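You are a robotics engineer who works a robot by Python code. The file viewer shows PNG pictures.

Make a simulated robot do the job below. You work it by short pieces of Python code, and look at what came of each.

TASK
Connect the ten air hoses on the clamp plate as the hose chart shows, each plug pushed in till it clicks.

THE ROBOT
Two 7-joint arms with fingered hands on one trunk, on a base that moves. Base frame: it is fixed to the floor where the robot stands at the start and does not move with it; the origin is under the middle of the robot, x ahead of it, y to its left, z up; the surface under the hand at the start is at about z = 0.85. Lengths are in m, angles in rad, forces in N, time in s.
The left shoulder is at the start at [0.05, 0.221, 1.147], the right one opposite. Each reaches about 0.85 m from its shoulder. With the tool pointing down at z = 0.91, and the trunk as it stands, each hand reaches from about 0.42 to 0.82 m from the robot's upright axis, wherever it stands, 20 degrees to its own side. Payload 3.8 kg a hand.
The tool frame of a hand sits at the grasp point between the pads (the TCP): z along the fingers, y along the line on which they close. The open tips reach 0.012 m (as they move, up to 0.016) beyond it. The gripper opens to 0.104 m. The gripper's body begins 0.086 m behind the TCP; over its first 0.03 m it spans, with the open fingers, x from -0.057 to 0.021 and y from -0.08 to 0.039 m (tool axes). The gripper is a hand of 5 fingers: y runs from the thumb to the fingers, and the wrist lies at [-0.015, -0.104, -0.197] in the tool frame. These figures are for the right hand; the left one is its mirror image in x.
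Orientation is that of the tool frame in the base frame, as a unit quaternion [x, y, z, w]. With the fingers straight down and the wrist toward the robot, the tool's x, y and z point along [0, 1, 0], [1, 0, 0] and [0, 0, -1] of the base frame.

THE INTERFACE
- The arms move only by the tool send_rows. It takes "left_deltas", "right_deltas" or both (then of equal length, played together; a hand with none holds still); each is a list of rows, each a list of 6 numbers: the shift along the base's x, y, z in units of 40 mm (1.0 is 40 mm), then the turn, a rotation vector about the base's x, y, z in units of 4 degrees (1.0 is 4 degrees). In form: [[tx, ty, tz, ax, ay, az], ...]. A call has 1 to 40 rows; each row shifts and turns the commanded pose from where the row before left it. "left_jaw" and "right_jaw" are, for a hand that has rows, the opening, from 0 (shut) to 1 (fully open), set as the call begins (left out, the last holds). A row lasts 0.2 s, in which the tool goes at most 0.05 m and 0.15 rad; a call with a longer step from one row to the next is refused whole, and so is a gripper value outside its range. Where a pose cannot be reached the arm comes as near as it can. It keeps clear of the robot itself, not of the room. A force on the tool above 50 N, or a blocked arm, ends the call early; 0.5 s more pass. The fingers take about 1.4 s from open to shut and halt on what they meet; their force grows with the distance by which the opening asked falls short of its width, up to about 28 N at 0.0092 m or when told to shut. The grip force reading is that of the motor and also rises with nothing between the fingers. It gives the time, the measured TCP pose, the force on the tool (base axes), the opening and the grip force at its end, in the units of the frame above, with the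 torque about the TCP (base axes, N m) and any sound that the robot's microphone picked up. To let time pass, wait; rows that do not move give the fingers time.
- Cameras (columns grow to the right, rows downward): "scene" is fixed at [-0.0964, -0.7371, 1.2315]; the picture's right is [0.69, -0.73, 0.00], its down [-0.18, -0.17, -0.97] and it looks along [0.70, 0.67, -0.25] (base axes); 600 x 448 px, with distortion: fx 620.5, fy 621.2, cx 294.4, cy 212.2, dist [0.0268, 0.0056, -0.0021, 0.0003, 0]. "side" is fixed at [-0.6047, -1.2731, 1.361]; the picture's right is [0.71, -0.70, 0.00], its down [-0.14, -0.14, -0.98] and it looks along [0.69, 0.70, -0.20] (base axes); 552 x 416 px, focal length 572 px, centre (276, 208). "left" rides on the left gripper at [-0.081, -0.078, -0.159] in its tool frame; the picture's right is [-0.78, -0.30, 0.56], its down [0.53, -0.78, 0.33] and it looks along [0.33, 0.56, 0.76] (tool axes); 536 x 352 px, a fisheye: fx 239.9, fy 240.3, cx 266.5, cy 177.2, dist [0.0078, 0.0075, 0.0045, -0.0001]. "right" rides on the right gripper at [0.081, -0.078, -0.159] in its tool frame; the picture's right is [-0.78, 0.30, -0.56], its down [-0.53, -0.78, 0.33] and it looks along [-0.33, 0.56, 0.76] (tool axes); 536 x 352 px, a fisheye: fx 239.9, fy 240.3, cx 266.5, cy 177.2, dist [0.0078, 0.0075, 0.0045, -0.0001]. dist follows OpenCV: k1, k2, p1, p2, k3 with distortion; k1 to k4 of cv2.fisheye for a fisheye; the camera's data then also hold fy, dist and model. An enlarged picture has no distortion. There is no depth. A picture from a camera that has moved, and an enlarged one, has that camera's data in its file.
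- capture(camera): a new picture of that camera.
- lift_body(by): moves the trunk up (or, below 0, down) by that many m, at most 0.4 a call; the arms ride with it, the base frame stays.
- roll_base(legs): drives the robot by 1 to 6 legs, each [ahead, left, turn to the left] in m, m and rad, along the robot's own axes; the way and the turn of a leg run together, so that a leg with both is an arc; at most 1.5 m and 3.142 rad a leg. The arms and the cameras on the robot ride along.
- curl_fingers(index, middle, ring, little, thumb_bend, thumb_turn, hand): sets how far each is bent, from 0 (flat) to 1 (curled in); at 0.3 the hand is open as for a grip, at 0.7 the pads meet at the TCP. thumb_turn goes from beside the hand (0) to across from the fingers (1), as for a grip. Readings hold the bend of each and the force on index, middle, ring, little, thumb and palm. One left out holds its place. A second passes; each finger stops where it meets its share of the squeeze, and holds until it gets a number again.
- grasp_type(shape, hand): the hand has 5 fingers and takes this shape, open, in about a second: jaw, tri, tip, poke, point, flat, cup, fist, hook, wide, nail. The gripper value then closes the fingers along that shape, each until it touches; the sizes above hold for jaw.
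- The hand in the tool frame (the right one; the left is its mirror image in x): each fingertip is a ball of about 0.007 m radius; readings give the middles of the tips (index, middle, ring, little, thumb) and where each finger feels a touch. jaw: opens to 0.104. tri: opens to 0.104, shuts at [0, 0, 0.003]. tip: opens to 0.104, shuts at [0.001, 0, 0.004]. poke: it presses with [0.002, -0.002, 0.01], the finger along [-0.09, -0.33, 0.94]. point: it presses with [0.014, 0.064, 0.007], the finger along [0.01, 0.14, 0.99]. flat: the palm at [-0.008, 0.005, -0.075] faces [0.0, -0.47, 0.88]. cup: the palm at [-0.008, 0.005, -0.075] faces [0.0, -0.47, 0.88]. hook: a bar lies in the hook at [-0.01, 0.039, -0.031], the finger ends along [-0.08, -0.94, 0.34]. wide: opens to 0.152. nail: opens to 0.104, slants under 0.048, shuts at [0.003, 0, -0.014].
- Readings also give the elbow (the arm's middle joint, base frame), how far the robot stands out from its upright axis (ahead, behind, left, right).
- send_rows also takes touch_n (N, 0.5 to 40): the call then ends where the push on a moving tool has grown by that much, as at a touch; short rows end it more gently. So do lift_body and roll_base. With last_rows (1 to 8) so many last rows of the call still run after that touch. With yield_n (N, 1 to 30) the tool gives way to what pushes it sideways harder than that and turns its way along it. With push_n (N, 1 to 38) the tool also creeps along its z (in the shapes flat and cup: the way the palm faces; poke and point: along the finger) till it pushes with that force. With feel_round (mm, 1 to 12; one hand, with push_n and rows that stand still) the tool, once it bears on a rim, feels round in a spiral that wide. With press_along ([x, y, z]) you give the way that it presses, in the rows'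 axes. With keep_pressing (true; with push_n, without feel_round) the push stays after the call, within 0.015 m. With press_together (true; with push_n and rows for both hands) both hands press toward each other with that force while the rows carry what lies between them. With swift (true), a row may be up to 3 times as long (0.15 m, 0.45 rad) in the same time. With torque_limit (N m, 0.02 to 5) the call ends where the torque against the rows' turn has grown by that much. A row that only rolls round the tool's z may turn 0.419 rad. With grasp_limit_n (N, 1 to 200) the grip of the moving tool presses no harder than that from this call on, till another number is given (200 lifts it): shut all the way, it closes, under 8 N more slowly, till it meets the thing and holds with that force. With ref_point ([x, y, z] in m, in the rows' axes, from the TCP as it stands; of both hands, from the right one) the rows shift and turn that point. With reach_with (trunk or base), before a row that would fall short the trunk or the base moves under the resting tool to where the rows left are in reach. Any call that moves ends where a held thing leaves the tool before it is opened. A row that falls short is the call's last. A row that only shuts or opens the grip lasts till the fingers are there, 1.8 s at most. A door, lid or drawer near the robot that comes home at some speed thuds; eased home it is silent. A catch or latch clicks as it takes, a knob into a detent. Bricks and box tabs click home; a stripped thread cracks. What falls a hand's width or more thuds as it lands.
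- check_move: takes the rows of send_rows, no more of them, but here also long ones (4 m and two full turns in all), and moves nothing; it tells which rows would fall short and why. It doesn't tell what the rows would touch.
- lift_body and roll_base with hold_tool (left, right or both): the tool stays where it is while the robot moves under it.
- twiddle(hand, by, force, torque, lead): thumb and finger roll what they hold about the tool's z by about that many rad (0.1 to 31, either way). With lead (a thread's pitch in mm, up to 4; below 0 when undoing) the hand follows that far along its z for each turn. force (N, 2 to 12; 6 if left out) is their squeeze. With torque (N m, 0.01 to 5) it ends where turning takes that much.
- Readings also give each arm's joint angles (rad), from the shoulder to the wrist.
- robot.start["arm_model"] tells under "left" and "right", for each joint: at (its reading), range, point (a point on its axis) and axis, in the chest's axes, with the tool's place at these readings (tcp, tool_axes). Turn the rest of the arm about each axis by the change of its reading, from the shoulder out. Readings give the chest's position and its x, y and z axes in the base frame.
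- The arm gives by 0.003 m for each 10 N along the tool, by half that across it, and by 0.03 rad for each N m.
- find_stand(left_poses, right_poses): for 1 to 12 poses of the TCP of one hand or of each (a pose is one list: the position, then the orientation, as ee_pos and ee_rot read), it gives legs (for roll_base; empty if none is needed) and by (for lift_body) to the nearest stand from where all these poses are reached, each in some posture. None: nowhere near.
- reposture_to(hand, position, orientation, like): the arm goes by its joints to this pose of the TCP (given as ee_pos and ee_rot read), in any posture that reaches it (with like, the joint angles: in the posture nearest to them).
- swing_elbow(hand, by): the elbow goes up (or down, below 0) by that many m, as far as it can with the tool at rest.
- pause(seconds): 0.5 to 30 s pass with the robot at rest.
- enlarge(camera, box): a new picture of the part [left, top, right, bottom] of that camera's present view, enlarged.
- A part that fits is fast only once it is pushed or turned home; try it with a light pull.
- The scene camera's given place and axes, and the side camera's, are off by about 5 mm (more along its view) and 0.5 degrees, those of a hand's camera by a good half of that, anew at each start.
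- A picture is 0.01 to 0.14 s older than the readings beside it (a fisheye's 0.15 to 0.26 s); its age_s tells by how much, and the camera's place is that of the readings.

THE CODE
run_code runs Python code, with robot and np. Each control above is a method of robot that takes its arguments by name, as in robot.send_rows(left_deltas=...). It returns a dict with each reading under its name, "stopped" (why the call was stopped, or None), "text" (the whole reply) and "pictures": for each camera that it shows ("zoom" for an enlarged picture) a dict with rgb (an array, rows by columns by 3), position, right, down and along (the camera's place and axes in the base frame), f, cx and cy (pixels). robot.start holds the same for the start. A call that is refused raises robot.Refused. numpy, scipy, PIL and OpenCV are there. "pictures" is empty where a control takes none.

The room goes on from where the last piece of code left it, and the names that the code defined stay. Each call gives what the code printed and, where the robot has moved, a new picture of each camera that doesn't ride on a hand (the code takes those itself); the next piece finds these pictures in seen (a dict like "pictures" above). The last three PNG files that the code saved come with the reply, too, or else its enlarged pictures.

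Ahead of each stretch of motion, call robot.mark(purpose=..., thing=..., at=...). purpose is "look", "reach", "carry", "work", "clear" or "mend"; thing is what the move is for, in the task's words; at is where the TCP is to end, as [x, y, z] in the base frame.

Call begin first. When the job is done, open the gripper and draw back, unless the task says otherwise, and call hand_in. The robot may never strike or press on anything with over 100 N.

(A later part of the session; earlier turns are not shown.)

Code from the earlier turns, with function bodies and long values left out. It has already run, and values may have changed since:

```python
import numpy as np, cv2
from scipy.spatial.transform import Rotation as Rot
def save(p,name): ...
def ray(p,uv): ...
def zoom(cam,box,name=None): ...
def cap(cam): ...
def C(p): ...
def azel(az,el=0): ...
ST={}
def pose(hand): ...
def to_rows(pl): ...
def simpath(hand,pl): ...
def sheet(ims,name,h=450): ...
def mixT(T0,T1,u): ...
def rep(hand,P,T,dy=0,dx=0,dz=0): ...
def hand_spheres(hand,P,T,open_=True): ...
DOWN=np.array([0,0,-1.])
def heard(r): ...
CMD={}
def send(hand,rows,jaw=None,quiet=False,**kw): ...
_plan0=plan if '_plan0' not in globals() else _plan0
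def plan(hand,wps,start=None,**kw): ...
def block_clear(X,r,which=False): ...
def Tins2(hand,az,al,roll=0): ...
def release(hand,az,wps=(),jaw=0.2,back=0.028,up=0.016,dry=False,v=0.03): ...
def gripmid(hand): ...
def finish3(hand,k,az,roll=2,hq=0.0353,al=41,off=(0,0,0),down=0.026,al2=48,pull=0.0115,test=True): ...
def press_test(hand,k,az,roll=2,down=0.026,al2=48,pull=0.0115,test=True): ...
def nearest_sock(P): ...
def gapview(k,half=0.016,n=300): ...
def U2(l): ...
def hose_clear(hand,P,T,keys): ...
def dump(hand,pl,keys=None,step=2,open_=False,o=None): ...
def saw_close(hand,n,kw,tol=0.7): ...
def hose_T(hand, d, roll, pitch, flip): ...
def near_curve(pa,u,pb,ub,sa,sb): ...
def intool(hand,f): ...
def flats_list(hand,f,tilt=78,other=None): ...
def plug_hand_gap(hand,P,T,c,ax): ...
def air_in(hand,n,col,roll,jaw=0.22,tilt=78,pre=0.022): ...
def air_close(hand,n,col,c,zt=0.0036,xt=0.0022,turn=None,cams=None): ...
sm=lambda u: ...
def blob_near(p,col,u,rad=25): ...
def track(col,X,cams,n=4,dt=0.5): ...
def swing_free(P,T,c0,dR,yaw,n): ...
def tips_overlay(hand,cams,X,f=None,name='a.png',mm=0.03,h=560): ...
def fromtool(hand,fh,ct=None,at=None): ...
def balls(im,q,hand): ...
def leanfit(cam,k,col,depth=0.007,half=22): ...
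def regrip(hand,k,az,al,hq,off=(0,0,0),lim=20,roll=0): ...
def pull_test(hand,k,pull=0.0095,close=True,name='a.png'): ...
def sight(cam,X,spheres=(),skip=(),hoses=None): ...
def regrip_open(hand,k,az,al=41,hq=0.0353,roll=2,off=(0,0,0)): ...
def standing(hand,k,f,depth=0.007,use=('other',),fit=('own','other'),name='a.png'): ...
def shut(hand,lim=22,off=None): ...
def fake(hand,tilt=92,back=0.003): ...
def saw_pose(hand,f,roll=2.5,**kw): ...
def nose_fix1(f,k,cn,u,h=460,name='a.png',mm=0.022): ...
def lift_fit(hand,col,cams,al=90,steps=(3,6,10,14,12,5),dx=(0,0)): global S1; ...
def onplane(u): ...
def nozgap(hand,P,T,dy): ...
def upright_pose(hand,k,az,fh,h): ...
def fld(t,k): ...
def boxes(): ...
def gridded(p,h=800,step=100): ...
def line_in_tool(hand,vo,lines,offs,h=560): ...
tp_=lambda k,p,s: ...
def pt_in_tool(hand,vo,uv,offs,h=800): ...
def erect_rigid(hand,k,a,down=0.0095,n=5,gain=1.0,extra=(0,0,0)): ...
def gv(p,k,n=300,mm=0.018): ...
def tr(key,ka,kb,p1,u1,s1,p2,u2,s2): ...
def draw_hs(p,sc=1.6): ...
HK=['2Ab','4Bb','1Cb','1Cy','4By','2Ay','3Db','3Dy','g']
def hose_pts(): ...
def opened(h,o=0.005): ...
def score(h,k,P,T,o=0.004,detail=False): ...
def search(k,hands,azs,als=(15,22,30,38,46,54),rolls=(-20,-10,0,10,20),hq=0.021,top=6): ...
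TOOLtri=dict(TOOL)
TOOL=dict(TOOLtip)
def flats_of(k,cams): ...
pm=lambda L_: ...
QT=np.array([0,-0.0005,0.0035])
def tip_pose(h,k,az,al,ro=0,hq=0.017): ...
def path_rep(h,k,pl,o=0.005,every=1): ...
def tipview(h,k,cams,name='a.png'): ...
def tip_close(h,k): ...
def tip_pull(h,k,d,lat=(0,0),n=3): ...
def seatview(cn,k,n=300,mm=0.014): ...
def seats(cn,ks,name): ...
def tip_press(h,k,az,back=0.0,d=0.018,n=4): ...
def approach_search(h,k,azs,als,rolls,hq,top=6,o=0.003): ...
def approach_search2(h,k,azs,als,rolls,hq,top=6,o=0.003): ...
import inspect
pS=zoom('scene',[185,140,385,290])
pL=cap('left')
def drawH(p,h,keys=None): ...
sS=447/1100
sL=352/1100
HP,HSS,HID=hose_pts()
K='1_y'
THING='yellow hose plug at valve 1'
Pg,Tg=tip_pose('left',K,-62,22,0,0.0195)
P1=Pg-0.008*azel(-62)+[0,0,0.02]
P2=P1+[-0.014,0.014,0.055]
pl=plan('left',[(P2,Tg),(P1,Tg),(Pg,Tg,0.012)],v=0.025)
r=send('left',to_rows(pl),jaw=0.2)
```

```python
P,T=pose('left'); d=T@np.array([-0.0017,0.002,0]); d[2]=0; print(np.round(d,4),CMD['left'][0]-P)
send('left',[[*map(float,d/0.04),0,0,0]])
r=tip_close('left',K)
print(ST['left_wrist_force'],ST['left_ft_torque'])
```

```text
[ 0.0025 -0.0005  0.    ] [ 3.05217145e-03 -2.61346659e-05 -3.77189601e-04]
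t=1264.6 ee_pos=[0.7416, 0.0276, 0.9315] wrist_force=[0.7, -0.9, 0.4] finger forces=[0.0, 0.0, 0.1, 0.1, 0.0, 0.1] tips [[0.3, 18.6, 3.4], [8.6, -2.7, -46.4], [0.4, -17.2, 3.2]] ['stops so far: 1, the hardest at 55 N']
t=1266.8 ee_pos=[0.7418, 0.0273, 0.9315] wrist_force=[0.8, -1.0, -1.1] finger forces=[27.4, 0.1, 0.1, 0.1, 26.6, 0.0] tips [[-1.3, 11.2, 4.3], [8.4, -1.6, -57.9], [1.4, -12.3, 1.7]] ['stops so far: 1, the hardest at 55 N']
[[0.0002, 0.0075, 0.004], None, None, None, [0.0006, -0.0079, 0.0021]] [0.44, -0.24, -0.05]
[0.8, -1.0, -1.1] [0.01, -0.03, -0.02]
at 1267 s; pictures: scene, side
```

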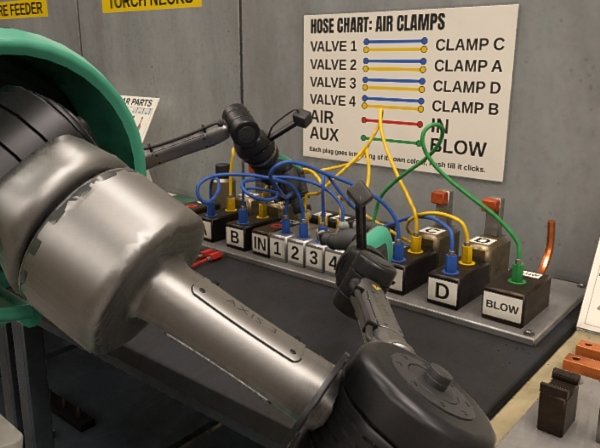

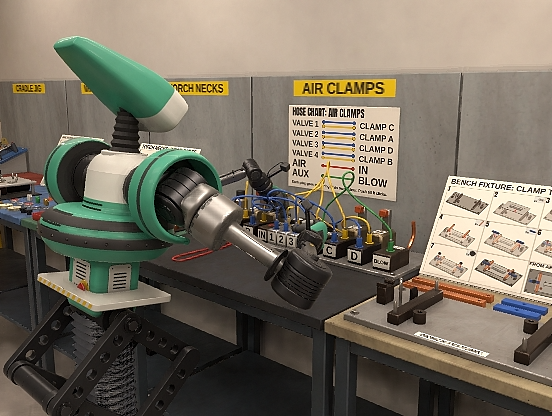

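```python
z0=pose('left')[0][2]
r=send('left',[[0,0,-0.014/4/0.04,0,0,0]]*4); print('sank %.1f'%(1000*(z0-pose('left')[0][2])),heard(r),r.get('left_touch'),ST['left_ft_torque'])
cap('side'); cap('right'); Rp=cap('right'); Lp=cap('left')
save(np.hstack([seatview('right','1_y',400),seatview('right','2_y',400),seatview('scene','1_y',400)]),'a.png')
```

```text
t=1267.7 ee_pos=[0.742, 0.0276, 0.9304] wrist_force=[0.0, 0.2, 12.8] finger forces=[28.6, 0.0, 0.0, 0.1, 28.8, 0.0] tips [[-1.5, 10.0, 4.9], [7.8, -2.8, -58.6], [0.0, -12.0, 1.3]] ['stops so far: 1, the hardest at 55 N']
sank 1.1 [] [[-0.0011, 0.0071, 0.0042], None, None, None, [-0.0003, -0.0084, 0.0015]] [-0.01, -0.01, -0.01]
at 1268 s; pictures: scene, side, a.png
```

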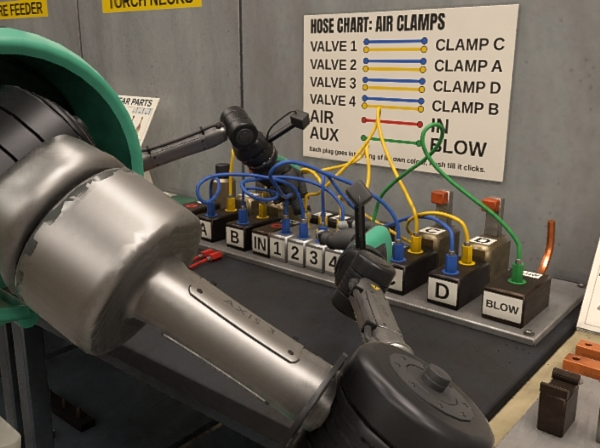

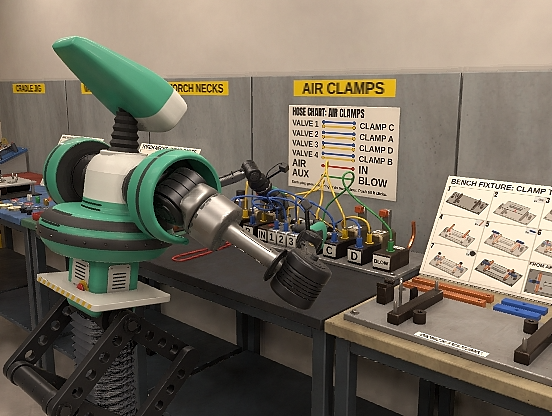

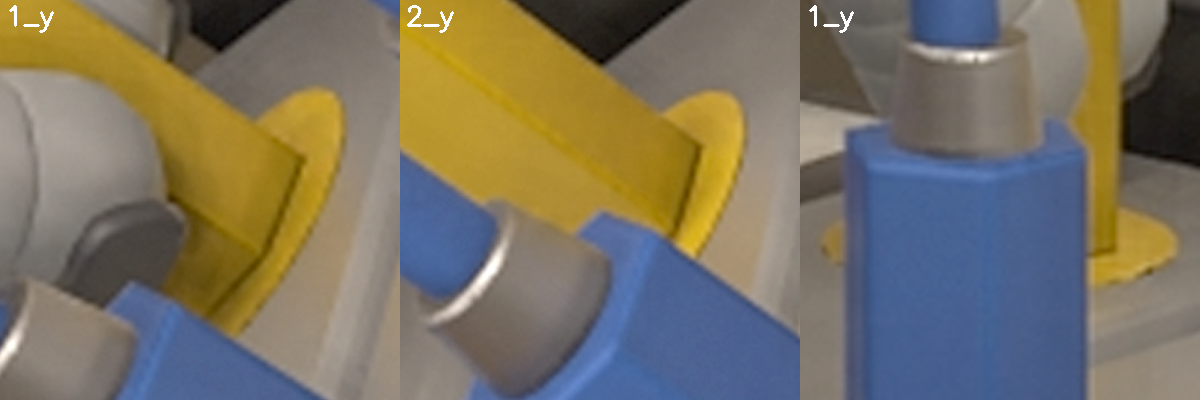

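```python
z0=pose('left')[0][2]
r=send('left',[[0,0,-0.004/0.04,0,0,0]]); print('sank %.1f'%(1000*(z0-pose('left')[0][2])),heard(r))
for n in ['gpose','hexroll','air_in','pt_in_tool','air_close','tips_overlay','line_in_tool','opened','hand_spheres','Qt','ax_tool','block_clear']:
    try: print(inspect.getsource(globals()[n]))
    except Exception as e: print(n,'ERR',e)
print(QT, np.round(Tins2('left',0,40,0),2), np.round(Tins2('right',0,40,0),2))
```

```text
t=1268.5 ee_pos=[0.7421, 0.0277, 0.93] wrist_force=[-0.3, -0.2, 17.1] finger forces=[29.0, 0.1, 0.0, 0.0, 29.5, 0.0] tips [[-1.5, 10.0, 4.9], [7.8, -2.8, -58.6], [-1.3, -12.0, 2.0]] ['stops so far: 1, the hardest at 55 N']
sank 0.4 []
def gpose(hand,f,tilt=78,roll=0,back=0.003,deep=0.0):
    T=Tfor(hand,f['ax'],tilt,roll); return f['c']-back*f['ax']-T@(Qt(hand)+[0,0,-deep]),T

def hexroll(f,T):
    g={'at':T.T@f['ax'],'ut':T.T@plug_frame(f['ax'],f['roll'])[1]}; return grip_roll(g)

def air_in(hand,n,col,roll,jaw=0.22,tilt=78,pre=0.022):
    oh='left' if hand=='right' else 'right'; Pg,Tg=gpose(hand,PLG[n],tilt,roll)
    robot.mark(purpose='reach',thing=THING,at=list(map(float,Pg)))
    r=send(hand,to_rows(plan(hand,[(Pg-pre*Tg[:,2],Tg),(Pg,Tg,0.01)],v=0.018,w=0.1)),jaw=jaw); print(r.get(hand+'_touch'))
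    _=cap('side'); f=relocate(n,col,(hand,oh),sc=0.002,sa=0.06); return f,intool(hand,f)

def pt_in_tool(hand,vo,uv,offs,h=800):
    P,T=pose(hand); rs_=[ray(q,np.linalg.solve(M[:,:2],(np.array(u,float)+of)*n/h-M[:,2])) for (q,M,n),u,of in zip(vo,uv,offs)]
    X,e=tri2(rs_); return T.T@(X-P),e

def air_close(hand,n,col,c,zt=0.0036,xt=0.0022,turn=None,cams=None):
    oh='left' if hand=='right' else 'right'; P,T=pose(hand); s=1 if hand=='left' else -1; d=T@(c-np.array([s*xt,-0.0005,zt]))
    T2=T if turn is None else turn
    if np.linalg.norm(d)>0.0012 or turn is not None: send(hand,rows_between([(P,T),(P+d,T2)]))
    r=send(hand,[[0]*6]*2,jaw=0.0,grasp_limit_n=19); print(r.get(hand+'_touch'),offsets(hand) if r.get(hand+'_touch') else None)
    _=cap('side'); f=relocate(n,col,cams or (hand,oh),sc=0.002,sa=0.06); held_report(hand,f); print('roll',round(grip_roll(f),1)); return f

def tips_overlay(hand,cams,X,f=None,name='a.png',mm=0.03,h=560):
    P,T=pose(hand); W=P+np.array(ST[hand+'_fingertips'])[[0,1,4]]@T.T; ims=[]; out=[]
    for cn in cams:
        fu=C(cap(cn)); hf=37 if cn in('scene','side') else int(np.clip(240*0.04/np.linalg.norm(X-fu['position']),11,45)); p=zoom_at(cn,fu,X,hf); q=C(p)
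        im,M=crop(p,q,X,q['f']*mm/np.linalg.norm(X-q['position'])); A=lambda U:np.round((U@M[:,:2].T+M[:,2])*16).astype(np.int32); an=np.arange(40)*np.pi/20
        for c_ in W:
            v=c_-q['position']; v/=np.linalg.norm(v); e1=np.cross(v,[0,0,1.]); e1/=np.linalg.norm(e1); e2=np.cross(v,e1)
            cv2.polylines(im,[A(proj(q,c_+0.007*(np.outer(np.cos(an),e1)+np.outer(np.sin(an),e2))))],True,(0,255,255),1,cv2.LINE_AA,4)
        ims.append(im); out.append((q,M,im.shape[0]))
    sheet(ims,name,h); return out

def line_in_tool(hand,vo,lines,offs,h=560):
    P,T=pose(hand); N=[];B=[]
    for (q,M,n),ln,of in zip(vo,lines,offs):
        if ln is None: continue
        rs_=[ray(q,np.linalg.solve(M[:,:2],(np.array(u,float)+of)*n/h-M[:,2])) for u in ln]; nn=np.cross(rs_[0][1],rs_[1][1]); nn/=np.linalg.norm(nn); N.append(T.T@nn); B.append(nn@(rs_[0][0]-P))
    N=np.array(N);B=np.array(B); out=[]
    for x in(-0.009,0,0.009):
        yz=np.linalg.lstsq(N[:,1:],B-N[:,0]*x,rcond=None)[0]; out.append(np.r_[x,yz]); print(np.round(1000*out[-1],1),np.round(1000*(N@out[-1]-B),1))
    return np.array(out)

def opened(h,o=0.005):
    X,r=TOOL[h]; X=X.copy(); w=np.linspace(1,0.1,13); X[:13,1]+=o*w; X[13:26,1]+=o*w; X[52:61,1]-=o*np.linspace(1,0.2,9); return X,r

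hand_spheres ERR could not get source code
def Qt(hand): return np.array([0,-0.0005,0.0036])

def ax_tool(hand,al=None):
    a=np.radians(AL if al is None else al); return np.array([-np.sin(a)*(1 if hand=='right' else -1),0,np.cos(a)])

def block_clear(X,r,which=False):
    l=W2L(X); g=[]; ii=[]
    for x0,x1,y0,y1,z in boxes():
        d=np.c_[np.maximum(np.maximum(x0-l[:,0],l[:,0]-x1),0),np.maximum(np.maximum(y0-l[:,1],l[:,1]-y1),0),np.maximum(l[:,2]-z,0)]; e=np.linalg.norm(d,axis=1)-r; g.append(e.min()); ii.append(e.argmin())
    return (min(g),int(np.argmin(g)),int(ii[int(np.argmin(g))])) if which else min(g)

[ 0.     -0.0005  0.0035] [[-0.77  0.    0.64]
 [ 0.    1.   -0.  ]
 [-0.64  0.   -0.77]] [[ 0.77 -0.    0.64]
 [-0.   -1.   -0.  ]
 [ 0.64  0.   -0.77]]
at 1269 s; pictures: scene, side
```

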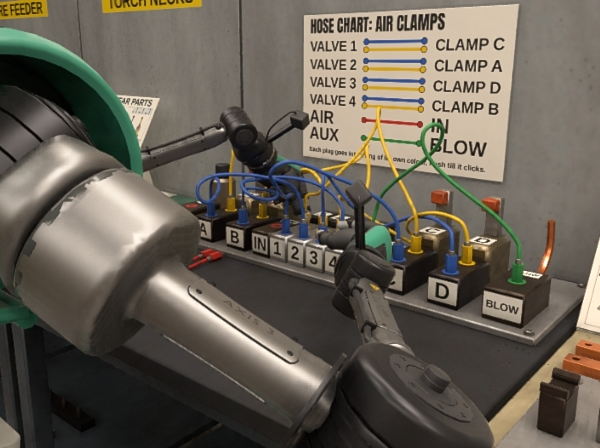

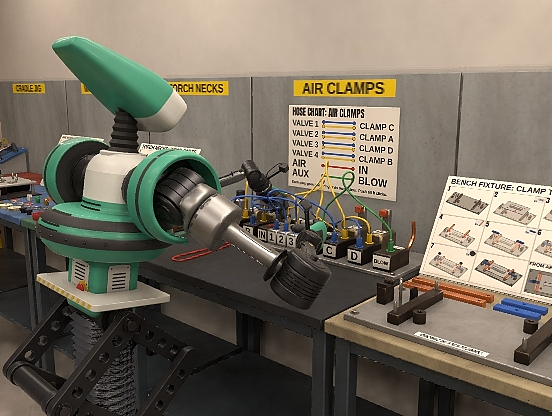

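```python
S1=cap('scene'); D1=cap('side'); Rp=cap('right')
def onmat(p,u,s,z=0.853):
    o,d=ray(C(p),np.array(u,float)*s); return o+d*(z-o[2])/d[2]
print('L',np.round(onmat(pL,(656,870),sL,0.857),3),np.round(onmat(pL,(687,888),sL,0.857),3))
for u in[(640,915),(610,975),(580,1030),(535,1095)]: print('legA',np.round(onmat(pL,u,sL,0.854),3))
for u in[(668,930),(640,990),(615,1050),(600,1095)]: print('legB',np.round(onmat(pL,u,sL,0.854),3))
pD=zoom('side',[160,222,250,290]); pR2=zoom('right',[150,265,240,352]); pS3=zoom('scene',[180,225,260,285])
sheet([pD,pR2,pS3],'a.png',450)
```

```text
L [0.611 0.161 0.857] [0.613 0.138 0.857]
legA [0.583 0.157 0.854]
legA [0.543 0.153 0.854]
legA [0.503 0.151 0.854]
legA [0.449 0.154 0.854]
legB [0.586 0.136 0.854]
legB [0.547 0.131 0.854]
legB [0.509 0.125 0.854]
legB [0.48  0.118 0.854]
at 1269 s; pictures: a.png
```

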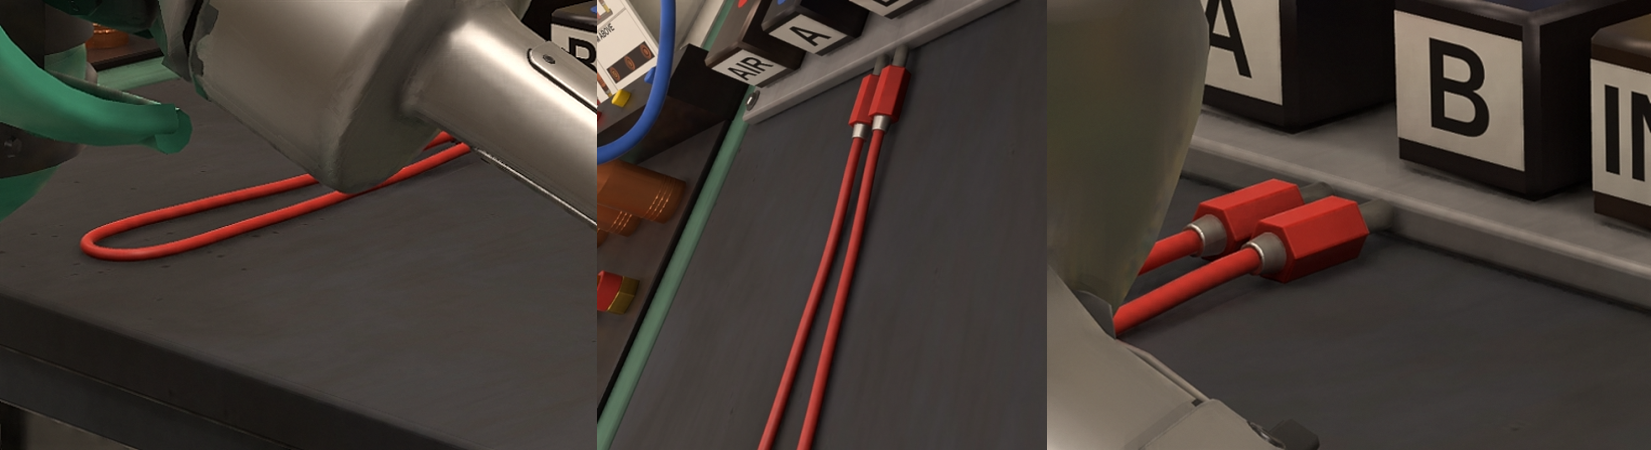

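```python
def ins_search(h,k,azs,als,ros,top=10):
    R=[]
    for az in azs:
        for al in als:
            for ro in ros:
                s=[score(h,k,*tip_pose(h,k,az,al,ro,hq),o=0.002) for hq in(0.045,0.03,0.016)]
                if min(x[0] for x in s)>0.001: R.append((max(x[1] for x in s),az,al,ro))
    R.sort(); n=0
    for x in R:
        P_,T_=tip_pose(h,k,*x[1:],0.016); rp=rep(h,P_,T_)
        if rp is None: continue
        print(h,k,np.round(x,1).tolist(),'margin',rp[1],score(h,k,P_,T_,o=0.002,detail=True)); n+=1
        if n>=top: break
ins_search('left','IN_r',range(-120,41,10),[25,35,45,55,65],[-15,0,15],14)
ins_search('right','IN_r',range(-40,101,10),[25,35,45,55,65],[-15,0,15],8)
ins_search('left','AIR_r',range(-100,21,10),[35,45,55],[0],14)
```

```text
left IN_r [0.3, -80.0, 25.0, 0.0] margin 0.9 (np.float64(4.8), {})
left IN_r [0.3, -90.0, 25.0, 15.0] margin 1.06 (np.float64(4.3), {'2Ab': (0.3, 9)})
left IN_r [0.8, 30.0, 25.0, -15.0] margin 0.11 (np.float64(4.6), {'2Ab': (0.4, 11), '4Bb': (0.4, 13)})
left IN_r [1.0, 40.0, 25.0, -15.0] margin 0.19 (np.float64(4.6), {'2Ab': (0.5, 15), '4Bb': (0.5, 17)})
left IN_r [1.1, 0.0, 25.0, 0.0] margin 0.16 (np.float64(7.3), {'2Ab': (0.5, 15), '4Bb': (0.6, 16)})
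left IN_r [1.2, 20.0, 25.0, 0.0] margin 0.14 (np.float64(8.5), {'2Ab': (0.6, 18), '4Bb': (0.6, 21)})
left IN_r [1.2, -10.0, 55.0, 15.0] margin 0.52 (np.float64(2.8), {'4Bb': (0.3, 13)})
left IN_r [1.4, 20.0, 35.0, -15.0] margin 0.16 (np.float64(4.6), {'2Ab': (0.8, 24), '4Bb': (0.6, 23)})
left IN_r [1.4, 10.0, 25.0, 0.0] margin 0.12 (np.float64(7.6), {'2Ab': (0.5, 15), '4Bb': (0.9, 18)})
left IN_r [1.4, -10.0, 25.0, 0.0] margin 0.22 (np.float64(8.2), {'2Ab': (0.5, 15), '4Bb': (1.0, 12)})
left IN_r [1.5, -20.0, 45.0, 15.0] margin 0.59 (np.float64(5.3), {'2Ab': (0.1, 4), '4Bb': (0.7, 23)})
left IN_r [1.5, 20.0, 25.0, -15.0] margin 0.11 (np.float64(4.6), {'2Ab': (0.1, 4), '4Bb': (1.2, 7)})
left IN_r [1.5, 0.0, 55.0, 0.0] margin 0.4 (np.float64(2.1), {'4Bb': (0.9, 35)})
left IN_r [1.5, -10.0, 45.0, 15.0] margin 0.47 (np.float64(1.5), {'2Ab': (0.1, 1), '4Bb': (1.0, 37), '1Cb': (0.0, 0)})
right IN_r [2.2, 100.0, 25.0, 15.0] margin 0.4 (np.float64(2.0), {'2Ab': (1.1, 20), '4Bb': (0.9, 30), '1Cb': (0.3, 7)})
left AIR_r [0.0, -90.0, 35.0, 0.0] margin 0.41 (np.float64(8.6), {})
left AIR_r [0.0, -80.0, 35.0, 0.0] margin 0.81 (np.float64(8.6), {})
left AIR_r [0.0, -80.0, 45.0, 0.0] margin 0.67 (np.float64(8.6), {})
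left AIR_r [0.0, -80.0, 55.0, 0.0] margin 0.47 (np.float64(8.7), {})
left AIR_r [0.0, -70.0, 35.0, 0.0] margin 1.01 (np.float64(8.6), {})
left AIR_r [0.0, -70.0, 45.0, 0.0] margin 0.97 (np.float64(8.6), {})
left AIR_r [0.0, -70.0, 55.0, 0.0] margin 0.89 (np.float64(8.7), {})
left AIR_r [0.0, -60.0, 35.0, 0.0] margin 1.05 (np.float64(8.6), {})
left AIR_r [0.0, -60.0, 45.0, 0.0] margin 1.17 (np.float64(8.6), {})
left AIR_r [0.0, -60.0, 55.0, 0.0] margin 1.14 (np.float64(8.7), {})
left AIR_r [0.0, -50.0, 35.0, 0.0] margin 1.06 (np.float64(8.6), {})
left AIR_r [0.0, -50.0, 45.0, 0.0] margin 1.15 (np.float64(8.6), {})
left AIR_r [0.0, -50.0, 55.0, 0.0] margin 1.16 (np.float64(8.4), {})
left AIR_r [0.0, -40.0, 35.0, 0.0] margin 0.99 (np.float64(8.6), {})
at 1269 s; pictures: none, as the robot has not moved
```

```python
Xs,rs_=hand_spheres('right',np.zeros(3),np.eye(3),open_=True); print(len(Xs),np.round(Xs.min(0),3),np.round(Xs.max(0),3)); print(np.round(np.c_[Xs,rs_][-22:],3).tolist())
Xt,rt=TOOLtri['right']; print(len(Xt),np.round(Xt.min(0),3),np.round(Xt.max(0),3))
Xt,rt=TOOL['left']; print(len(Xt),np.round(Xt.min(0),3),np.round(Xt.max(0),3))
def hclear(h,P,T,model=None,o=0.01):
    if model is None: X,r_=hand_spheres(h,P,T,open_=True)
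    else: X,r_=model[h]; X=P+X@T.T
    D=np.linalg.norm(HP[:,None]-X[None],axis=2)-r_[None]-0.003; m=D.min(1)
    return {HK[i]:int(1000*m[HID==i].min()) for i in range(len(HK)) if m[HID==i].min()<0.04},int(1000*block_clear(X,r_))
for x in(0.46,0.48,0.50,0.52,0.54):
    T_=hose_T('right',azel(2),0,-8,1); P_=np.array([x,0.152,0.857])
    print(x,hclear('right',P_,T_),rep('right',P_,T_))
print(np.round(T_,2))
print(ST['right_joint angles'],ST['right_elbow'],ST['right_bend'])
```

```text
118 [-0.046 -0.11  -0.2  ] [0.087 0.044 0.004]
[[-0.015, -0.049, -0.131, 0.034], [-0.015, -0.055, -0.135, 0.036], [-0.015, -0.06, -0.141, 0.037], [-0.015, -0.065, -0.147, 0.037], [-0.015, -0.07, -0.154, 0.038], [-0.015, -0.075, -0.16, 0.038], [-0.015, -0.08, -0.166, 0.039], [-0.015, -0.084, -0.172, 0.04], [-0.015, -0.089, -0.178, 0.04], [-0.015, -0.094, -0.185, 0.041], [-0.015, -0.099, -0.191, 0.041], [-0.015, -0.104, -0.197, 0.042], [0.087, -0.088, -0.173, 0.022], [0.081, -0.09, -0.176, 0.02], [0.074, -0.093, -0.179, 0.019], [0.068, -0.095, -0.182, 0.017], [0.062, -0.098, -0.185, 0.016], [0.055, -0.1, -0.188, 0.014], [0.049, -0.103, -0.191, 0.013], [0.043, -0.105, -0.194, 0.011], [0.036, -0.108, -0.197, 0.01], [0.03, -0.11, -0.2, 0.008]]
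118 [-0.046 -0.11  -0.2  ] [0.087 0.036 0.004]
118 [-0.087 -0.11  -0.2  ] [0.046 0.035 0.004]
0.46 ({'2Ab': 35}, -5) ([1.92, -0.21, -2.1, 1.25, -0.99, 0.47, 2.67], 0.2, [0.35, -0.24, 1.19])
0.48 ({'2Ab': 15}, -5) ([1.7, -0.14, -1.83, 1.15, -1.35, 0.68, 2.7], 0.26, [0.35, -0.25, 1.13])
0.5 ({'2Ab': -3}, -5) ([1.71, -0.18, -1.88, 1.04, -1.2, 0.67, 2.57], 0.22, [0.35, -0.24, 1.13])
0.52 ({'2Ab': -23, '4Bb': 39}, -5) ([1.7, -0.22, -1.88, 0.92, -1.1, 0.7, 2.45], 0.18, [0.35, -0.23, 1.13])
0.54 ({'2Ab': -38, '4Bb': 23}, -5) ([1.63, -0.27, -1.79, 0.76, -1.15, 0.78, 2.36], 0.13, [0.34, -0.22, 1.11])
[[-0.99 -0.03  0.14]
 [-0.03  1.    0.  ]
 [-0.14  0.   -0.99]]
[0.707, 0.96, -0.887, 1.911, -0.07, -0.096, 2.608] [0.1855, -0.5488, 0.9974] [0.61, 0.61, 0.95, 0.96, 0.61, 1.0]
at 1269 s; pictures: none, as the robot has not moved
```

```python
def tipT(h,ax,al,phi):
    # hand holding a plug with nose direction ax at angle al; phi = az of the equivalent upright pose
    ax=np.array(ax,float)/np.linalg.norm(ax); v=np.cross(DOWN,ax); s=np.linalg.norm(v); R_=np.eye(3) if s<1e-6 else Rot.from_rotvec(v/s*np.arccos(DOWN@ax)).as_matrix()
    return R_@Tins2(h,phi,al,0)
poses={'R pinch':('right',np.array([0.48,0.119,0.857]),hose_T('right',azel(12),0,-8,1)),
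 'R hold':('right',np.array([0.42,0.17,0.99]),hose_T('right',azel(0,-10),0,-8,1)),
 'R hold2':('right',np.array([0.43,0.22,0.99]),hose_T('right',azel(-15,-10),0,-8,1)),
 'L take':('left',np.array([0.535,0.17,0.945]),tipT('left',azel(0,-30),30,-90)),
 'L take60':('left',np.array([0.535,0.17,0.945]),tipT('left',azel(0,-30),30,-60)),
 'L take120':('left',np.array([0.535,0.17,0.945]),tipT('left',azel(0,-30),30,-120)),
 'L IN':('left',*tip_pose('left','IN_r',-80,28,0,0.02)),'L AIR':('left',*tip_pose('left','AIR_r',-55,40,0,0.02)),
 'R 4b':('right',*tip_pose('right','4_b',26,46,0,0.02)),'R 3b':('right',*tip_pose('right','3_b',48,30,10,0.02)),'R Dy':('right',*tip_pose('right','D_y',38,30,-10,0.02))}
for n,(h,P_,T_) in poses.items():
    o=[rep(h,P_,T_,dy=dy) for dy in(0,0.1,0.18,0.26)]; print(n,[None if x is None else x[1] for x in o],hclear(h,P_,T_,TOOL if h=='left' or 'b' in n[-1] or 'y' in n[-1] else TOOLtri),o[2])
print(ST.get('base'),[ (k,ST[k]) for k in ST if 'base' in k or 'stand' in k or 'chest' in k])
```

```text
R pinch [0.35, 0.63, 0.7, 0.73] ({'2Ab': 7}, -5) ([1.6, 0.56, -1.68, 1.69, -1.32, 0.84, 2.3], 0.7, [0.33, -0.27, 1.11])
R hold [0.17, 0.46, 0.41, 0.36] ({}, 128) ([2.27, 0.38, -2.04, 1.82, -0.73, 0.66, 2.6], 0.41, [0.31, -0.22, 1.28])
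R hold2 [0.0, 0.19, 0.23, 0.21] ({}, 128) ([2.6, 0.01, -2.34, 1.77, -0.09, 0.38, 2.47], 0.23, [0.27, -0.12, 1.36])
L take [0.49, 0.37, 0.35, 0.4] ({}, 44) ([-0.03, 0.44, -0.27, 2.17, -0.16, -0.11, 0.79], 0.35, [0.05, 0.42, 0.88])
L take60 [0.42, 0.37, 0.42, 0.53] ({}, 8) ([0.81, 0.88, -1.43, 2.1, -1.14, -1.28, 2.58], 0.42, [0.2, 0.51, 0.98])
L take120 [0.55, 0.39, 0.34, 0.36] ({}, 75) ([0.51, 1.08, -0.72, 2.17, -0.03, -0.17, 0.93], 0.34, [0.14, 0.55, 1.01])
L IN [0.92, 0.82, 0.65, 0.35] ({'2Ab': 10, '4Bb': 1, '1Cy': 35, '4By': 2}, 12) ([1.25, 0.25, -0.93, 1.22, 0.67, -1.1, 1.1], 0.65, [0.33, 0.35, 1.03])
L AIR [1.0, 1.0, 0.9, 0.88] ({}, 12) ([0.86, 0.74, -0.56, 1.61, 0.63, -1.03, 1.35], 0.9, [0.23, 0.49, 0.99])
R 4b [0.46, 0.51, 0.61, 0.75] ({'4Bb': 12, '1Cb': -23, '3Db': 22, 'g': 11}, 12) ([0.97, 0.61, -0.84, 1.71, 0.11, -1.4, 2.15], 0.61, [0.27, -0.29, 0.99])
R 3b [0.56, 0.62, 0.73, 0.81] ({'2Ab': 28, '4Bb': -11, '1Cb': -33, '4By': 32, '3Db': 10, '3Dy': 32}, 11) ([1.34, 0.68, -1.28, 1.67, 0.39, -1.28, 1.91], 0.73, [0.3, -0.3, 1.06])
R Dy [0.89, 0.7, 0.9, 0.59] ({'3Db': 3, '3Dy': 6, 'g': -21}, 5) ([1.36, 0.72, -0.93, 0.93, 0.9, -1.09, 1.26], 0.9, [0.3, -0.31, 1.08])
None [('stands out', [0.755, 0.341, 0.383, 0.526]), ('chest position', [0.0285, -0.1, 1.1486]), ('chest axes', [[0.9899, 0.0038, -0.1418], [-0.0037, 1.0, 0.0004], [0.1418, 0.0001, 0.9899]])]
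at 1269 s; pictures: none, as the robot has not moved
```

```python
for az in(-70,-80,-90,-100):
    for al in(28,34,40):
        for ro in(-8,0,8):
            s=[score('left','IN_r',*tip_pose('left','IN_r',az,al,ro,hq),o=0.002,detail=True) for hq in(0.045,0.016)]
            if s[1][0]>0: print(az,al,ro,s[0],s[1])
def mm_(a,Pa,Ta,b,Pb,Tb):
    Xa,ra=a; Xb,rb=b; D=np.linalg.norm((Pa+Xa@Ta.T)[:,None]-(Pb+Xb@Tb.T)[None],axis=2)-ra[:,None]-rb[None]; i,j=np.unravel_index(D.argmin(),D.shape); return int(1000*D.min()),int(i),int(j)
Ph=np.array([0.42,0.16,0.99]); Th=hose_T('right',azel(0,-5),0,-8,1)
for dr in(10,25,40):
    c=Ph+0.05*azel(0,-5-dr*0.4)+0.08*azel(0,-5-dr*0.9); ax=azel(0,-5-dr)
    for al in(30,36):
        for phi in(-90,-110,-130,-150):
            T_=tipT('left',ax,al,phi); rp=rep('left',c,T_,dy=0.12); print(dr,al,phi,np.round(c,3),mm_(TOOL['left'],c,T_,TOOLtri['right'],Ph,Th),hclear('left',c,T_,TOOL),'cam',np.round(c+T_@[-0.087,-0.088,-0.173],3),None if rp is None else rp[1])
```

```text
-70 28 -8 (np.float64(18.6), {'4Bb': (0.7, 7)}) (np.float64(1.9), {'4Bb': (7.1, 2)})
-70 28 0 (np.float64(18.8), {'4Bb': (1.6, 8)}) (np.float64(1.2), {'4Bb': (14.1, 7)})
-70 28 8 (np.float64(18.8), {'4Bb': (2.3, 7)}) (np.float64(0.6), {'2Ab': (0.1, 3), '4Bb': (11.2, 6)})
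-80 28 -8 (np.float64(18.6), {'4Bb': (0.3, 7)}) (np.float64(2.7), {'4Bb': (0.3, 4), '4By': (10.9, 6)})
-80 28 0 (np.float64(21.4), {'4Bb': (0.2, 4)}) (np.float64(3.2), {})
-80 28 8 (np.float64(21.2), {'4Bb': (0.5, 4)}) (np.float64(0.6), {'2Ab': (0.1, 3), '4Bb': (5.9, 2)})
-80 34 -8 (np.float64(15.2), {'4Bb': (0.3, 6)}) (np.float64(0.4), {'4Bb': (0.6, 5), '4By': (13.7, 6)})
-90 28 8 (np.float64(18.8), {'4Bb': (0.1, 1)}) (np.float64(1.5), {'2Ab': (0.1, 3), '4By': (0.1, 0)})
10 30 -90 [0.547 0.16  0.963] (15, 72, 16) ({}, 12) cam [0.337 0.171 0.928] 0.49
10 30 -110 [0.547 0.16  0.963] (9, 67, 45) ({}, 55) cam [0.34  0.201 0.937] 0.44
10 30 -130 [0.547 0.16  0.963] (1, 69, 45) ({}, 82) cam [0.345 0.225 0.955] 0.4
10 30 -150 [0.547 0.16  0.963] (-7, 70, 45) ({}, 97) cam [0.351 0.242 0.98 ] 0.38
10 36 -90 [0.547 0.16  0.963] (24, 12, 45) ({}, 9) cam [0.34  0.191 0.927] 0.55
10 36 -110 [0.547 0.16  0.963] (15, 67, 45) ({}, 57) cam [0.344 0.22  0.943] 0.5
10 36 -130 [0.547 0.16  0.963] (7, 68, 45) ({}, 93) cam [0.35  0.241 0.967] 0.46
10 36 -150 [0.547 0.16  0.963] (-1, 70, 44) ({}, 96) cam [0.358 0.252 0.996] 0.44
25 30 -90 [0.539 0.16  0.94 ] (14, 73, 16) ({}, 39) cam [0.328 0.171 0.961] 0.37
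25 30 -110 [0.539 0.16  0.94 ] (14, 73, 16) ({}, 69) cam [0.332 0.201 0.968] 0.38
25 30 -130 [0.539 0.16  0.94 ] (9, 70, 45) ({}, 71) cam [0.342 0.225 0.985] 0.4
25 30 -150 [0.539 0.16  0.94 ] (2, 71, 45) ({}, 74) cam [0.355 0.242 1.007] 0.44
25 36 -90 [0.539 0.16  0.94 ] (24, 72, 16) ({}, 33) cam [0.33  0.191 0.959] 0.43
25 36 -110 [0.539 0.16  0.94 ] (24, 68, 45) ({}, 69) cam [0.338 0.22  0.973] 0.44
25 36 -130 [0.539 0.16  0.94 ] (16, 69, 45) ({}, 71) cam [0.35  0.241 0.995] 0.47
25 36 -150 [0.539 0.16  0.94 ] (10, 71, 45) ({}, 74) cam [0.365 0.252 1.021] 0.51
40 30 -90 [0.527 0.16  0.92 ] (12, 74, 16) ({}, 50) cam [0.328 0.171 0.994] 0.28
40 30 -110 [0.527 0.16  0.92 ] (16, 74, 17) ({}, 51) cam [0.335 0.201 1.001] 0.34
40 30 -130 [0.527 0.16  0.92 ] (18, 71, 45) ({}, 52) cam [0.348 0.225 1.014] 0.43
40 30 -150 [0.527 0.16  0.92 ] (12, 72, 45) ({}, 54) cam [0.366 0.242 1.032] 0.53
40 36 -90 [0.527 0.16  0.92 ] (24, 73, 16) ({}, 50) cam [0.33  0.191 0.992] 0.34
40 36 -110 [0.527 0.16  0.92 ] (27, 74, 17) ({}, 51) cam [0.341 0.22  1.004] 0.41
40 36 -130 [0.527 0.16  0.92 ] (26, 70, 45) ({}, 52) cam [0.358 0.241 1.021] 0.5
40 36 -150 [0.527 0.16  0.92 ] (21, 72, 45) ({}, 54) cam [0.38  0.252 1.043] 0.61
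at 1269 s; pictures: none, as the robot has not moved
```

```python
Pl,Tl_=pose('left'); Pr,Tr=pose('right')
Ttake=tipT('left',azel(0,-28),32,-120)
wpsL=[(np.array([0.722,0.052,1.01]),Tl_),(np.array([0.69,0.08,1.085]),mixT(Tl_,Ttake,0.15)),(np.array([0.60,0.13,1.095]),mixT(Tl_,Ttake,0.6)),(np.array([0.53,0.17,1.05]),Ttake)]
plL=release('left',-62,wps=wpsL,back=0.008,up=0.02,dry=True,v=0.03)
Tp=hose_T('right',azel(13),0,-8,1)
plR=plan('right',[(np.array([0.52,-0.15,0.955]),mixT(Tr,Tp,0.15)),(np.array([0.47,-0.10,0.935]),mixT(Tr,Tp,0.6)),(np.array([0.455,-0.01,0.91]),Tp)],v=0.03,w=0.125)
print(len(plL[0]),len(plR[0]))
sl=simpath('left',plL); sr=simpath('right',plR); print(max(x[1] for x in sl),np.round(sl[-1][0],2),max(x[1] for x in sr),np.round(sr[-1][0],2))
for p_,t_ in plL[0]: print('L',np.round(p_,3),hclear('left',p_,t_,TOOL))
for p_,t_ in plR[0]: print('R',np.round(p_,3),hclear('right',p_,t_,TOOLtri))
for dy in(0,0.04,0.08,0.12): print(hclear('left',plL[0][-1][0]+[0,dy,0],Ttake,TOOL),hclear('right',plR[0][-1][0]+[0,dy,0],Tp,TOOLtri))
print(mm_(TOOL['left'],*plL[0][-1],TOOLtri['right'],*plR[0][-1]))
```

```text
18 22
9.026952084948939e-05 [ 2.52  1.76 -2.45  2.06  2.86 -0.38 -1.58] 7.712132617693038e-05 [ 1.76  0.44 -1.72  1.72 -1.28  0.82  2.46]
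L [0.741 0.03  0.936] ({'2Ab': 22, '4Bb': 5, '1Cb': 13, '1Cy': 10, '4By': 12, '2Ay': 12}, 6)
L [0.736 0.036 0.955] ({'2Ab': 35, '4Bb': 2, '1Cb': 18, '1Cy': 2, '4By': 14, '2Ay': 12}, 24)
L [0.729 0.044 0.983] ({'4Bb': 15, '1Cb': 27, '1Cy': 18, '4By': 15, '2Ay': 15}, 52)
L [0.721 0.052 1.009] ({'4Bb': 23, '1Cb': 39, '4By': 29, '2Ay': 31}, 69)
L [0.711 0.061 1.035] ({}, 83)
L [0.7   0.071 1.061] ({}, 99)
L [0.688 0.08  1.079] ({}, 118)
L [0.672 0.09  1.087] ({}, 133)
L [0.655 0.099 1.089] ({}, 146)
L [0.638 0.109 1.091] ({}, 161)
L [0.622 0.118 1.093] ({}, 171)
L [0.605 0.127 1.093] ({}, 175)
L [0.589 0.136 1.088] ({}, 175)
L [0.574 0.145 1.079] ({}, 173)
L [0.56  0.153 1.069] ({}, 171)
L [0.545 0.162 1.06 ] ({}, 172)
L [0.534 0.168 1.053] ({}, 173)
L [0.53 0.17 1.05] ({}, 174)
R [ 0.581 -0.167  0.969] ({'1Cb': 35}, 69)
R [ 0.565 -0.162  0.965] ({}, 70)
R [ 0.542 -0.156  0.96 ] ({}, 69)
R [ 0.525 -0.15   0.956] ({}, 69)
R [ 0.514 -0.144  0.953] ({}, 70)
R [ 0.509 -0.139  0.951] ({}, 73)
R [ 0.503 -0.133  0.948] ({}, 75)
R [ 0.498 -0.128  0.946] ({}, 78)
R [ 0.492 -0.122  0.944] ({}, 79)
R [ 0.487 -0.117  0.942] ({}, 76)
R [ 0.481 -0.111  0.939] ({}, 73)
R [ 0.476 -0.106  0.937] ({}, 71)
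R [ 0.471 -0.098  0.935] ({}, 69)
R [ 0.468 -0.089  0.932] ({}, 66)
R [ 0.466 -0.078  0.929] ({}, 63)
R [ 0.464 -0.066  0.926] ({}, 61)
R [ 0.462 -0.055  0.922] ({'1Cb': 39}, 58)
R [ 0.461 -0.044  0.919] ({'1Cb': 35}, 56)
R [ 0.459 -0.033  0.916] ({'1Cb': 36}, 54)
R [ 0.457 -0.021  0.913] ({'1Cb': 35}, 52)
R [ 0.456 -0.013  0.911] ({'1Cb': 38}, 49)
R [ 0.455 -0.01   0.91 ] ({}, 47)
({}, 174) ({}, 47)
({}, 172) ({'2Ab': 38}, 47)
({}, 171) ({'2Ab': 33}, 47)
({}, 170) ({'2Ab': 36}, 47)
(149, 0, 40)
at 1269 s; pictures: none, as the robot has not moved
```

```python
for (p_,t_),x in zip(plL[0],sl): print(np.round(p_,3),np.round(x[0],2),np.round(x[-1][3],2))
print(robot.check_move(left_deltas=to_rows(plL))['text'][:900])
print([ (j['range']) for j in robot.start['arm_model']['left']['joints']] if 'joints' in robot.start['arm_model']['left'] else robot.start['arm_model']['left'])
```

```text
[0.741 0.03  0.936] [ 1.21  0.36 -0.79  1.22  0.5  -1.25  1.16] [0.32 0.21 1.03]
[0.736 0.036 0.955] [ 1.23  0.39 -0.77  1.26  0.52 -1.29  1.16] [0.32 0.21 1.03]
[0.729 0.044 0.983] [ 1.25  0.41 -0.75  1.3   0.55 -1.35  1.14] [0.32 0.22 1.04]
[0.721 0.052 1.009] [ 1.27  0.44 -0.73  1.36  0.58 -1.4   1.12] [0.32 0.23 1.05]
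[0.711 0.061 1.035] [ 1.28  0.49 -0.71  1.43  0.61 -1.42  1.09] [0.32 0.24 1.05]
[0.7   0.071 1.061] [ 1.28  0.55 -0.68  1.52  0.64 -1.42  1.04] [0.31 0.26 1.06]
[0.688 0.08  1.079] [ 1.26  0.61 -0.65  1.61  0.68 -1.39  0.99] [0.3  0.28 1.05]
[0.672 0.09  1.087] [ 1.2   0.69 -0.61  1.71  0.72 -1.33  0.93] [0.28 0.3  1.05]
[0.655 0.099 1.089] [ 1.12  0.79 -0.56  1.82  0.77 -1.23  0.86] [0.26 0.32 1.04]
[0.638 0.109 1.091] [ 1.02  0.89 -0.5   1.91  0.83 -1.12  0.78] [0.23 0.34 1.04]
[0.622 0.118 1.093] [ 0.92  0.99 -0.44  1.99  0.9  -0.98  0.69] [0.2  0.36 1.04]
[0.605 0.127 1.093] [ 0.8   1.11 -0.37  2.04  1.   -0.82  0.59] [0.17 0.38 1.05]
[0.589 0.136 1.088] [ 0.65  1.25 -0.29  2.08  1.13 -0.61  0.46] [0.14 0.4  1.07]
[0.574 0.145 1.079] [ 0.46  1.43 -0.23  2.1   1.34 -0.34  0.26] [0.11 0.41 1.11]
[0.56  0.153 1.069] [ 0.75  1.62 -0.66  2.1   2.36 -0.11 -0.77] [0.09 0.41 1.15]
[0.545 0.162 1.06 ] [ 2.13  1.66 -2.06  2.09  2.86 -0.22 -1.42] [0.07 0.41 1.13]
[0.534 0.168 1.053] [ 2.47  1.73 -2.4   2.07  2.86 -0.33 -1.54] [0.06 0.41 1.11]
[0.53 0.17 1.05] [ 2.52  1.76 -2.45  2.06  2.86 -0.38 -1.58] [0.06 0.41 1.1 ]
every row is in reach
left fingertips at the last pose, as now bent (base frame): [[0.536, 0.163, 1.043], [0.497, 0.203, 1.075], [0.503, 0.22, 1.08], [0.508, 0.232, 1.083], [0.526, 0.174, 1.027]]
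{'at': [1.43134, 0.73129, -0.4112, 1.72578, 0.93637, -2.0101, 0.45379], 'range': [[-1.15192, 2.96706], [-0.40143, 2.56563], [-2.56563, 2.56563], [0.03491, 2.51327], [-2.86234, 2.86234], [-2.00713, 2.00713], [-3.00197, 3.00197]], 'point': [[0.0396, 0.152, 0.0002], [0.0396, 0.2211, 0.0002], [0.1042, 0.2796, -0.0088], [0.2665, 0.4073, -0.0042], [0.3185, 0.3837, 0.0888], [0.3794, 0.2952, 0.2842], [0.4183, 0.2952, 0.2454]], 'axis': [[0.0, -1.0, 0.0], [0.1387, 0.0, 0.9903], [-0.7372, -0.6678, 0.1032], [0.5507, -0.6823, -0.4808], [-0.2731, 0.3971, -0.8762], [-0.3089, -0.8988, -0.3111], [-0.7085, -0.0008, 0.7058]], 'slides': [False, False, False, False, False, False, False], 'tcp': [0.5106, 0.2804, 0.1036], 'tool_axes': [[-0.0006, 1.0, 0.0005], [0.99, 0.0005, 0.1411], [0.1411, 0.0006, -0.99]]}
at 1269 s; pictures: scene, side
```

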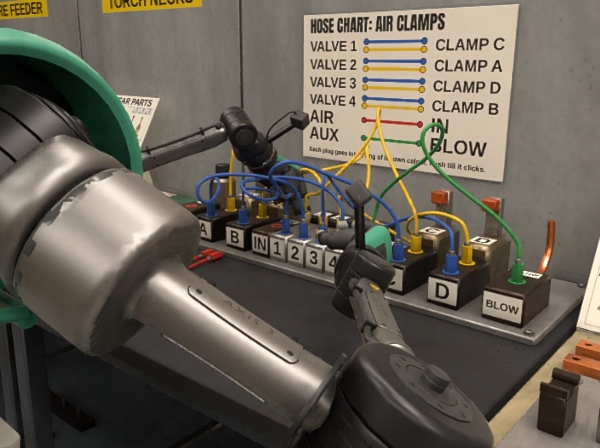

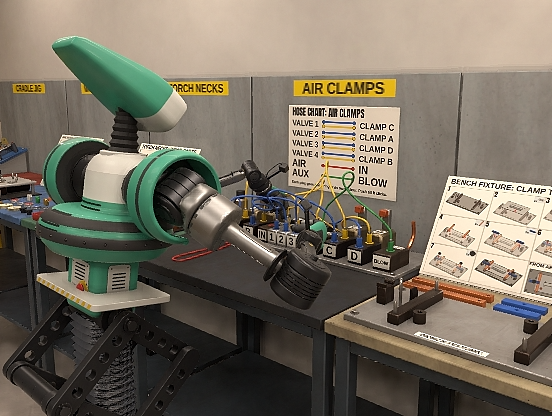

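```python
for naz in(-15,0,15):
  for dr in(20,35,50):
    for phi in(-60,-90,-120,-150):
        T_=tipT('left',azel(naz,-dr),32,phi+naz); c=np.array([0.54,0.17-0.12,0.95])
        pl_=_plan0('left',[(np.array([0.69,0.08,1.085]),mixT(Tl_,T_,0.15)),(np.array([0.58,0.13,1.08]),mixT(Tl_,T_,0.6)),(c,T_)],v=0.05,start=(Pl,Tl_))
        s_=simpath('left',pl_); print(naz,dr,phi,np.round(s_[-1][0],2),'min|q6| %.2f'%min(abs(x[0][5]) for x in s_),'err %.4f'%max(x[1] for x in s_),'elbow',np.round(s_[-1][-1][3]+[0,0.12,0],2))
```

```text
-15 20 -60 [-0.09  0.2  -0.04  1.92 -0.34  0.43  1.3 ] min|q6| 0.11 err 0.0002 elbow [0.03 0.3  0.86]
-15 20 -90 [ 0.13  0.89 -0.36  1.89  0.27  0.48  0.77] min|q6| 0.08 err 0.0002 elbow [0.09 0.46 0.95]
-15 20 -120 [ 0.19  0.68 -0.07  1.89  2.1  -0.75 -1.49] min|q6| 0.24 err 0.0001 elbow [0.11 0.42 0.92]
-15 20 -150 [ 0.48  0.93 -0.31  1.91  1.91 -0.86 -1.47] min|q6| 0.68 err 0.0001 elbow [0.15 0.47 0.98]
-15 35 -60 [-0.11  0.45 -0.11  2.11 -0.23  0.01  1.37] min|q6| 0.01 err 0.0001 elbow [0.03 0.37 0.88]
-15 35 -90 [ 0.3   1.16 -0.55  2.02  0.75  0.25  0.59] min|q6| 0.04 err 0.0001 elbow [0.11 0.5  1.02]
-15 35 -120 [ 0.31  0.82 -0.17  1.91  1.92 -0.74 -1.05] min|q6| 0.60 err 0.0001 elbow [0.13 0.45 0.95]
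-15 35 -150 [ 0.65  0.86 -0.37  1.82  1.78 -1.1  -1.15] min|q6| 1.01 err 0.0001 elbow [0.19 0.46 0.98]
-15 50 -60 [-0.02  0.72 -0.18  2.24  0.01 -0.37  1.39] min|q6| 0.37 err 0.0002 elbow [0.06 0.43 0.92]
-15 50 -90 [ 0.28  1.12 -0.39  2.08  1.56 -0.18 -0.07] min|q6| 0.18 err 0.0001 elbow [0.11 0.5  1.01]
-15 50 -120 [ 0.47  0.84 -0.24  1.88  1.73 -0.91 -0.66] min|q6| 0.89 err 0.0002 elbow [0.16 0.45 0.96]
-15 50 -150 [ 0.82  0.75 -0.43  1.68  1.7  -1.34 -0.93] min|q6| 1.25 err 0.0001 elbow [0.23 0.43 0.99]
0 20 -60 [-0.13 -0.4   0.16  1.98 -1.    0.55  1.48] min|q6| 0.25 err 0.0002 elbow [0.02 0.13 0.87]
0 20 -90 [-0.09  0.41 -0.07  2.04 -0.53  0.27  1.16] min|q6| 0.01 err 0.0001 elbow [0.03 0.35 0.87]
0 20 -120 [ 0.2   1.11 -0.41  2.09  0.23  0.14  0.55] min|q6| 0.00 err 0.0001 elbow [0.1 0.5 1. ]
0 20 -150 [ 0.55  1.19 -0.57  2.1   1.66 -0.4  -1.04] min|q6| 0.40 err 0.0001 elbow [0.14 0.51 1.04]
0 35 -60 [-0.12  0.4  -0.25  2.18 -1.26 -0.35  2.22] min|q6| 0.35 err 0.0001 elbow [0.02 0.35 0.87]
0 35 -90 [-0.03  0.74 -0.18  2.17 -0.18 -0.11  1.16] min|q6| 0.11 err 0.0001 elbow [0.06 0.43 0.92]
0 35 -120 [ 0.79  1.34 -0.98  2.11  1.3   0.03 -0.1 ] min|q6| 0.03 err 0.0001 elbow [0.13 0.52 1.08]
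0 35 -150 [ 0.59  1.02 -0.44  2.01  1.57 -0.8  -0.8 ] min|q6| 0.80 err 0.0001 elbow [0.16 0.48 1.01]
0 50 -60 [ 0.08  0.76 -0.42  2.31 -0.57 -0.76  1.91] min|q6| 0.76 err 0.0002 elbow [0.08 0.43 0.92]
0 50 -90 [ 0.11  0.94 -0.26  2.24  0.25 -0.39  1.07] min|q6| 0.39 err 0.0002 elbow [0.09 0.47 0.96]
0 50 -120 [ 0.4   1.05 -0.35  2.07  1.41 -0.55 -0.18] min|q6| 0.55 err 0.0001 elbow [0.13 0.49 1.  ]
0 50 -150 [ 0.72  0.87 -0.43  1.87  1.56 -1.11 -0.64] min|q6| 1.11 err 0.0001 elbow [0.2  0.46 0.99]
15 20 -60 [ 0.22  0.65 -0.78  1.97 -1.62 -1.12  2.57] min|q6| 1.01 err 0.0001 elbow [0.11 0.4  0.9 ]
15 20 -90 [-0.01  0.7  -0.42  2.13 -1.63 -0.51  2.28] min|q6| 0.49 err 0.0001 elbow [0.06 0.42 0.91]
15 20 -120 [ 0.06  0.93 -0.31  2.23 -0.54 -0.23  1.13] min|q6| 0.23 err 0.0001 elbow [0.08 0.47 0.96]
15 20 -150 [ 0.6   1.23 -0.69  2.25  0.58 -0.42  0.09] min|q6| 0.42 err 0.0001 elbow [0.14 0.51 1.05]
15 35 -60 [ 0.26  0.73 -0.8   2.16 -1.18 -1.14  2.3 ] min|q6| 1.13 err 0.0002 elbow [0.11 0.42 0.92]
15 35 -90 [ 0.04  0.8  -0.41  2.26 -0.86 -0.56  1.76] min|q6| 0.56 err 0.0002 elbow [0.07 0.44 0.93]
15 35 -120 [ 0.23  1.08 -0.4   2.26  0.1  -0.39  0.88] min|q6| 0.39 err 0.0001 elbow [0.11 0.49 1.  ]
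15 35 -150 [ 0.64  1.13 -0.58  2.17  1.08 -0.65 -0.18] min|q6| 0.65 err 0.0001 elbow [0.15 0.5  1.03]
15 50 -60 [ 0.38  0.79 -0.81  2.29 -0.73 -1.26  2.09] min|q6| 1.26 err 0.0002 elbow [0.14 0.43 0.93]
15 50 -90 [ 0.2   0.93 -0.46  2.33 -0.29 -0.75  1.55] min|q6| 0.75 err 0.0002 elbow [0.1  0.47 0.96]
15 50 -120 [ 0.39  1.09 -0.42  2.23  0.64 -0.56  0.64] min|q6| 0.56 err 0.0002 elbow [0.13 0.5  1.01]
15 50 -150 [ 0.69  0.98 -0.49  2.03  1.31 -0.94 -0.24] min|q6| 0.94 err 0.0001 elbow [0.18 0.48 1.01]
at 1269 s; pictures: none, as the robot has not moved
```

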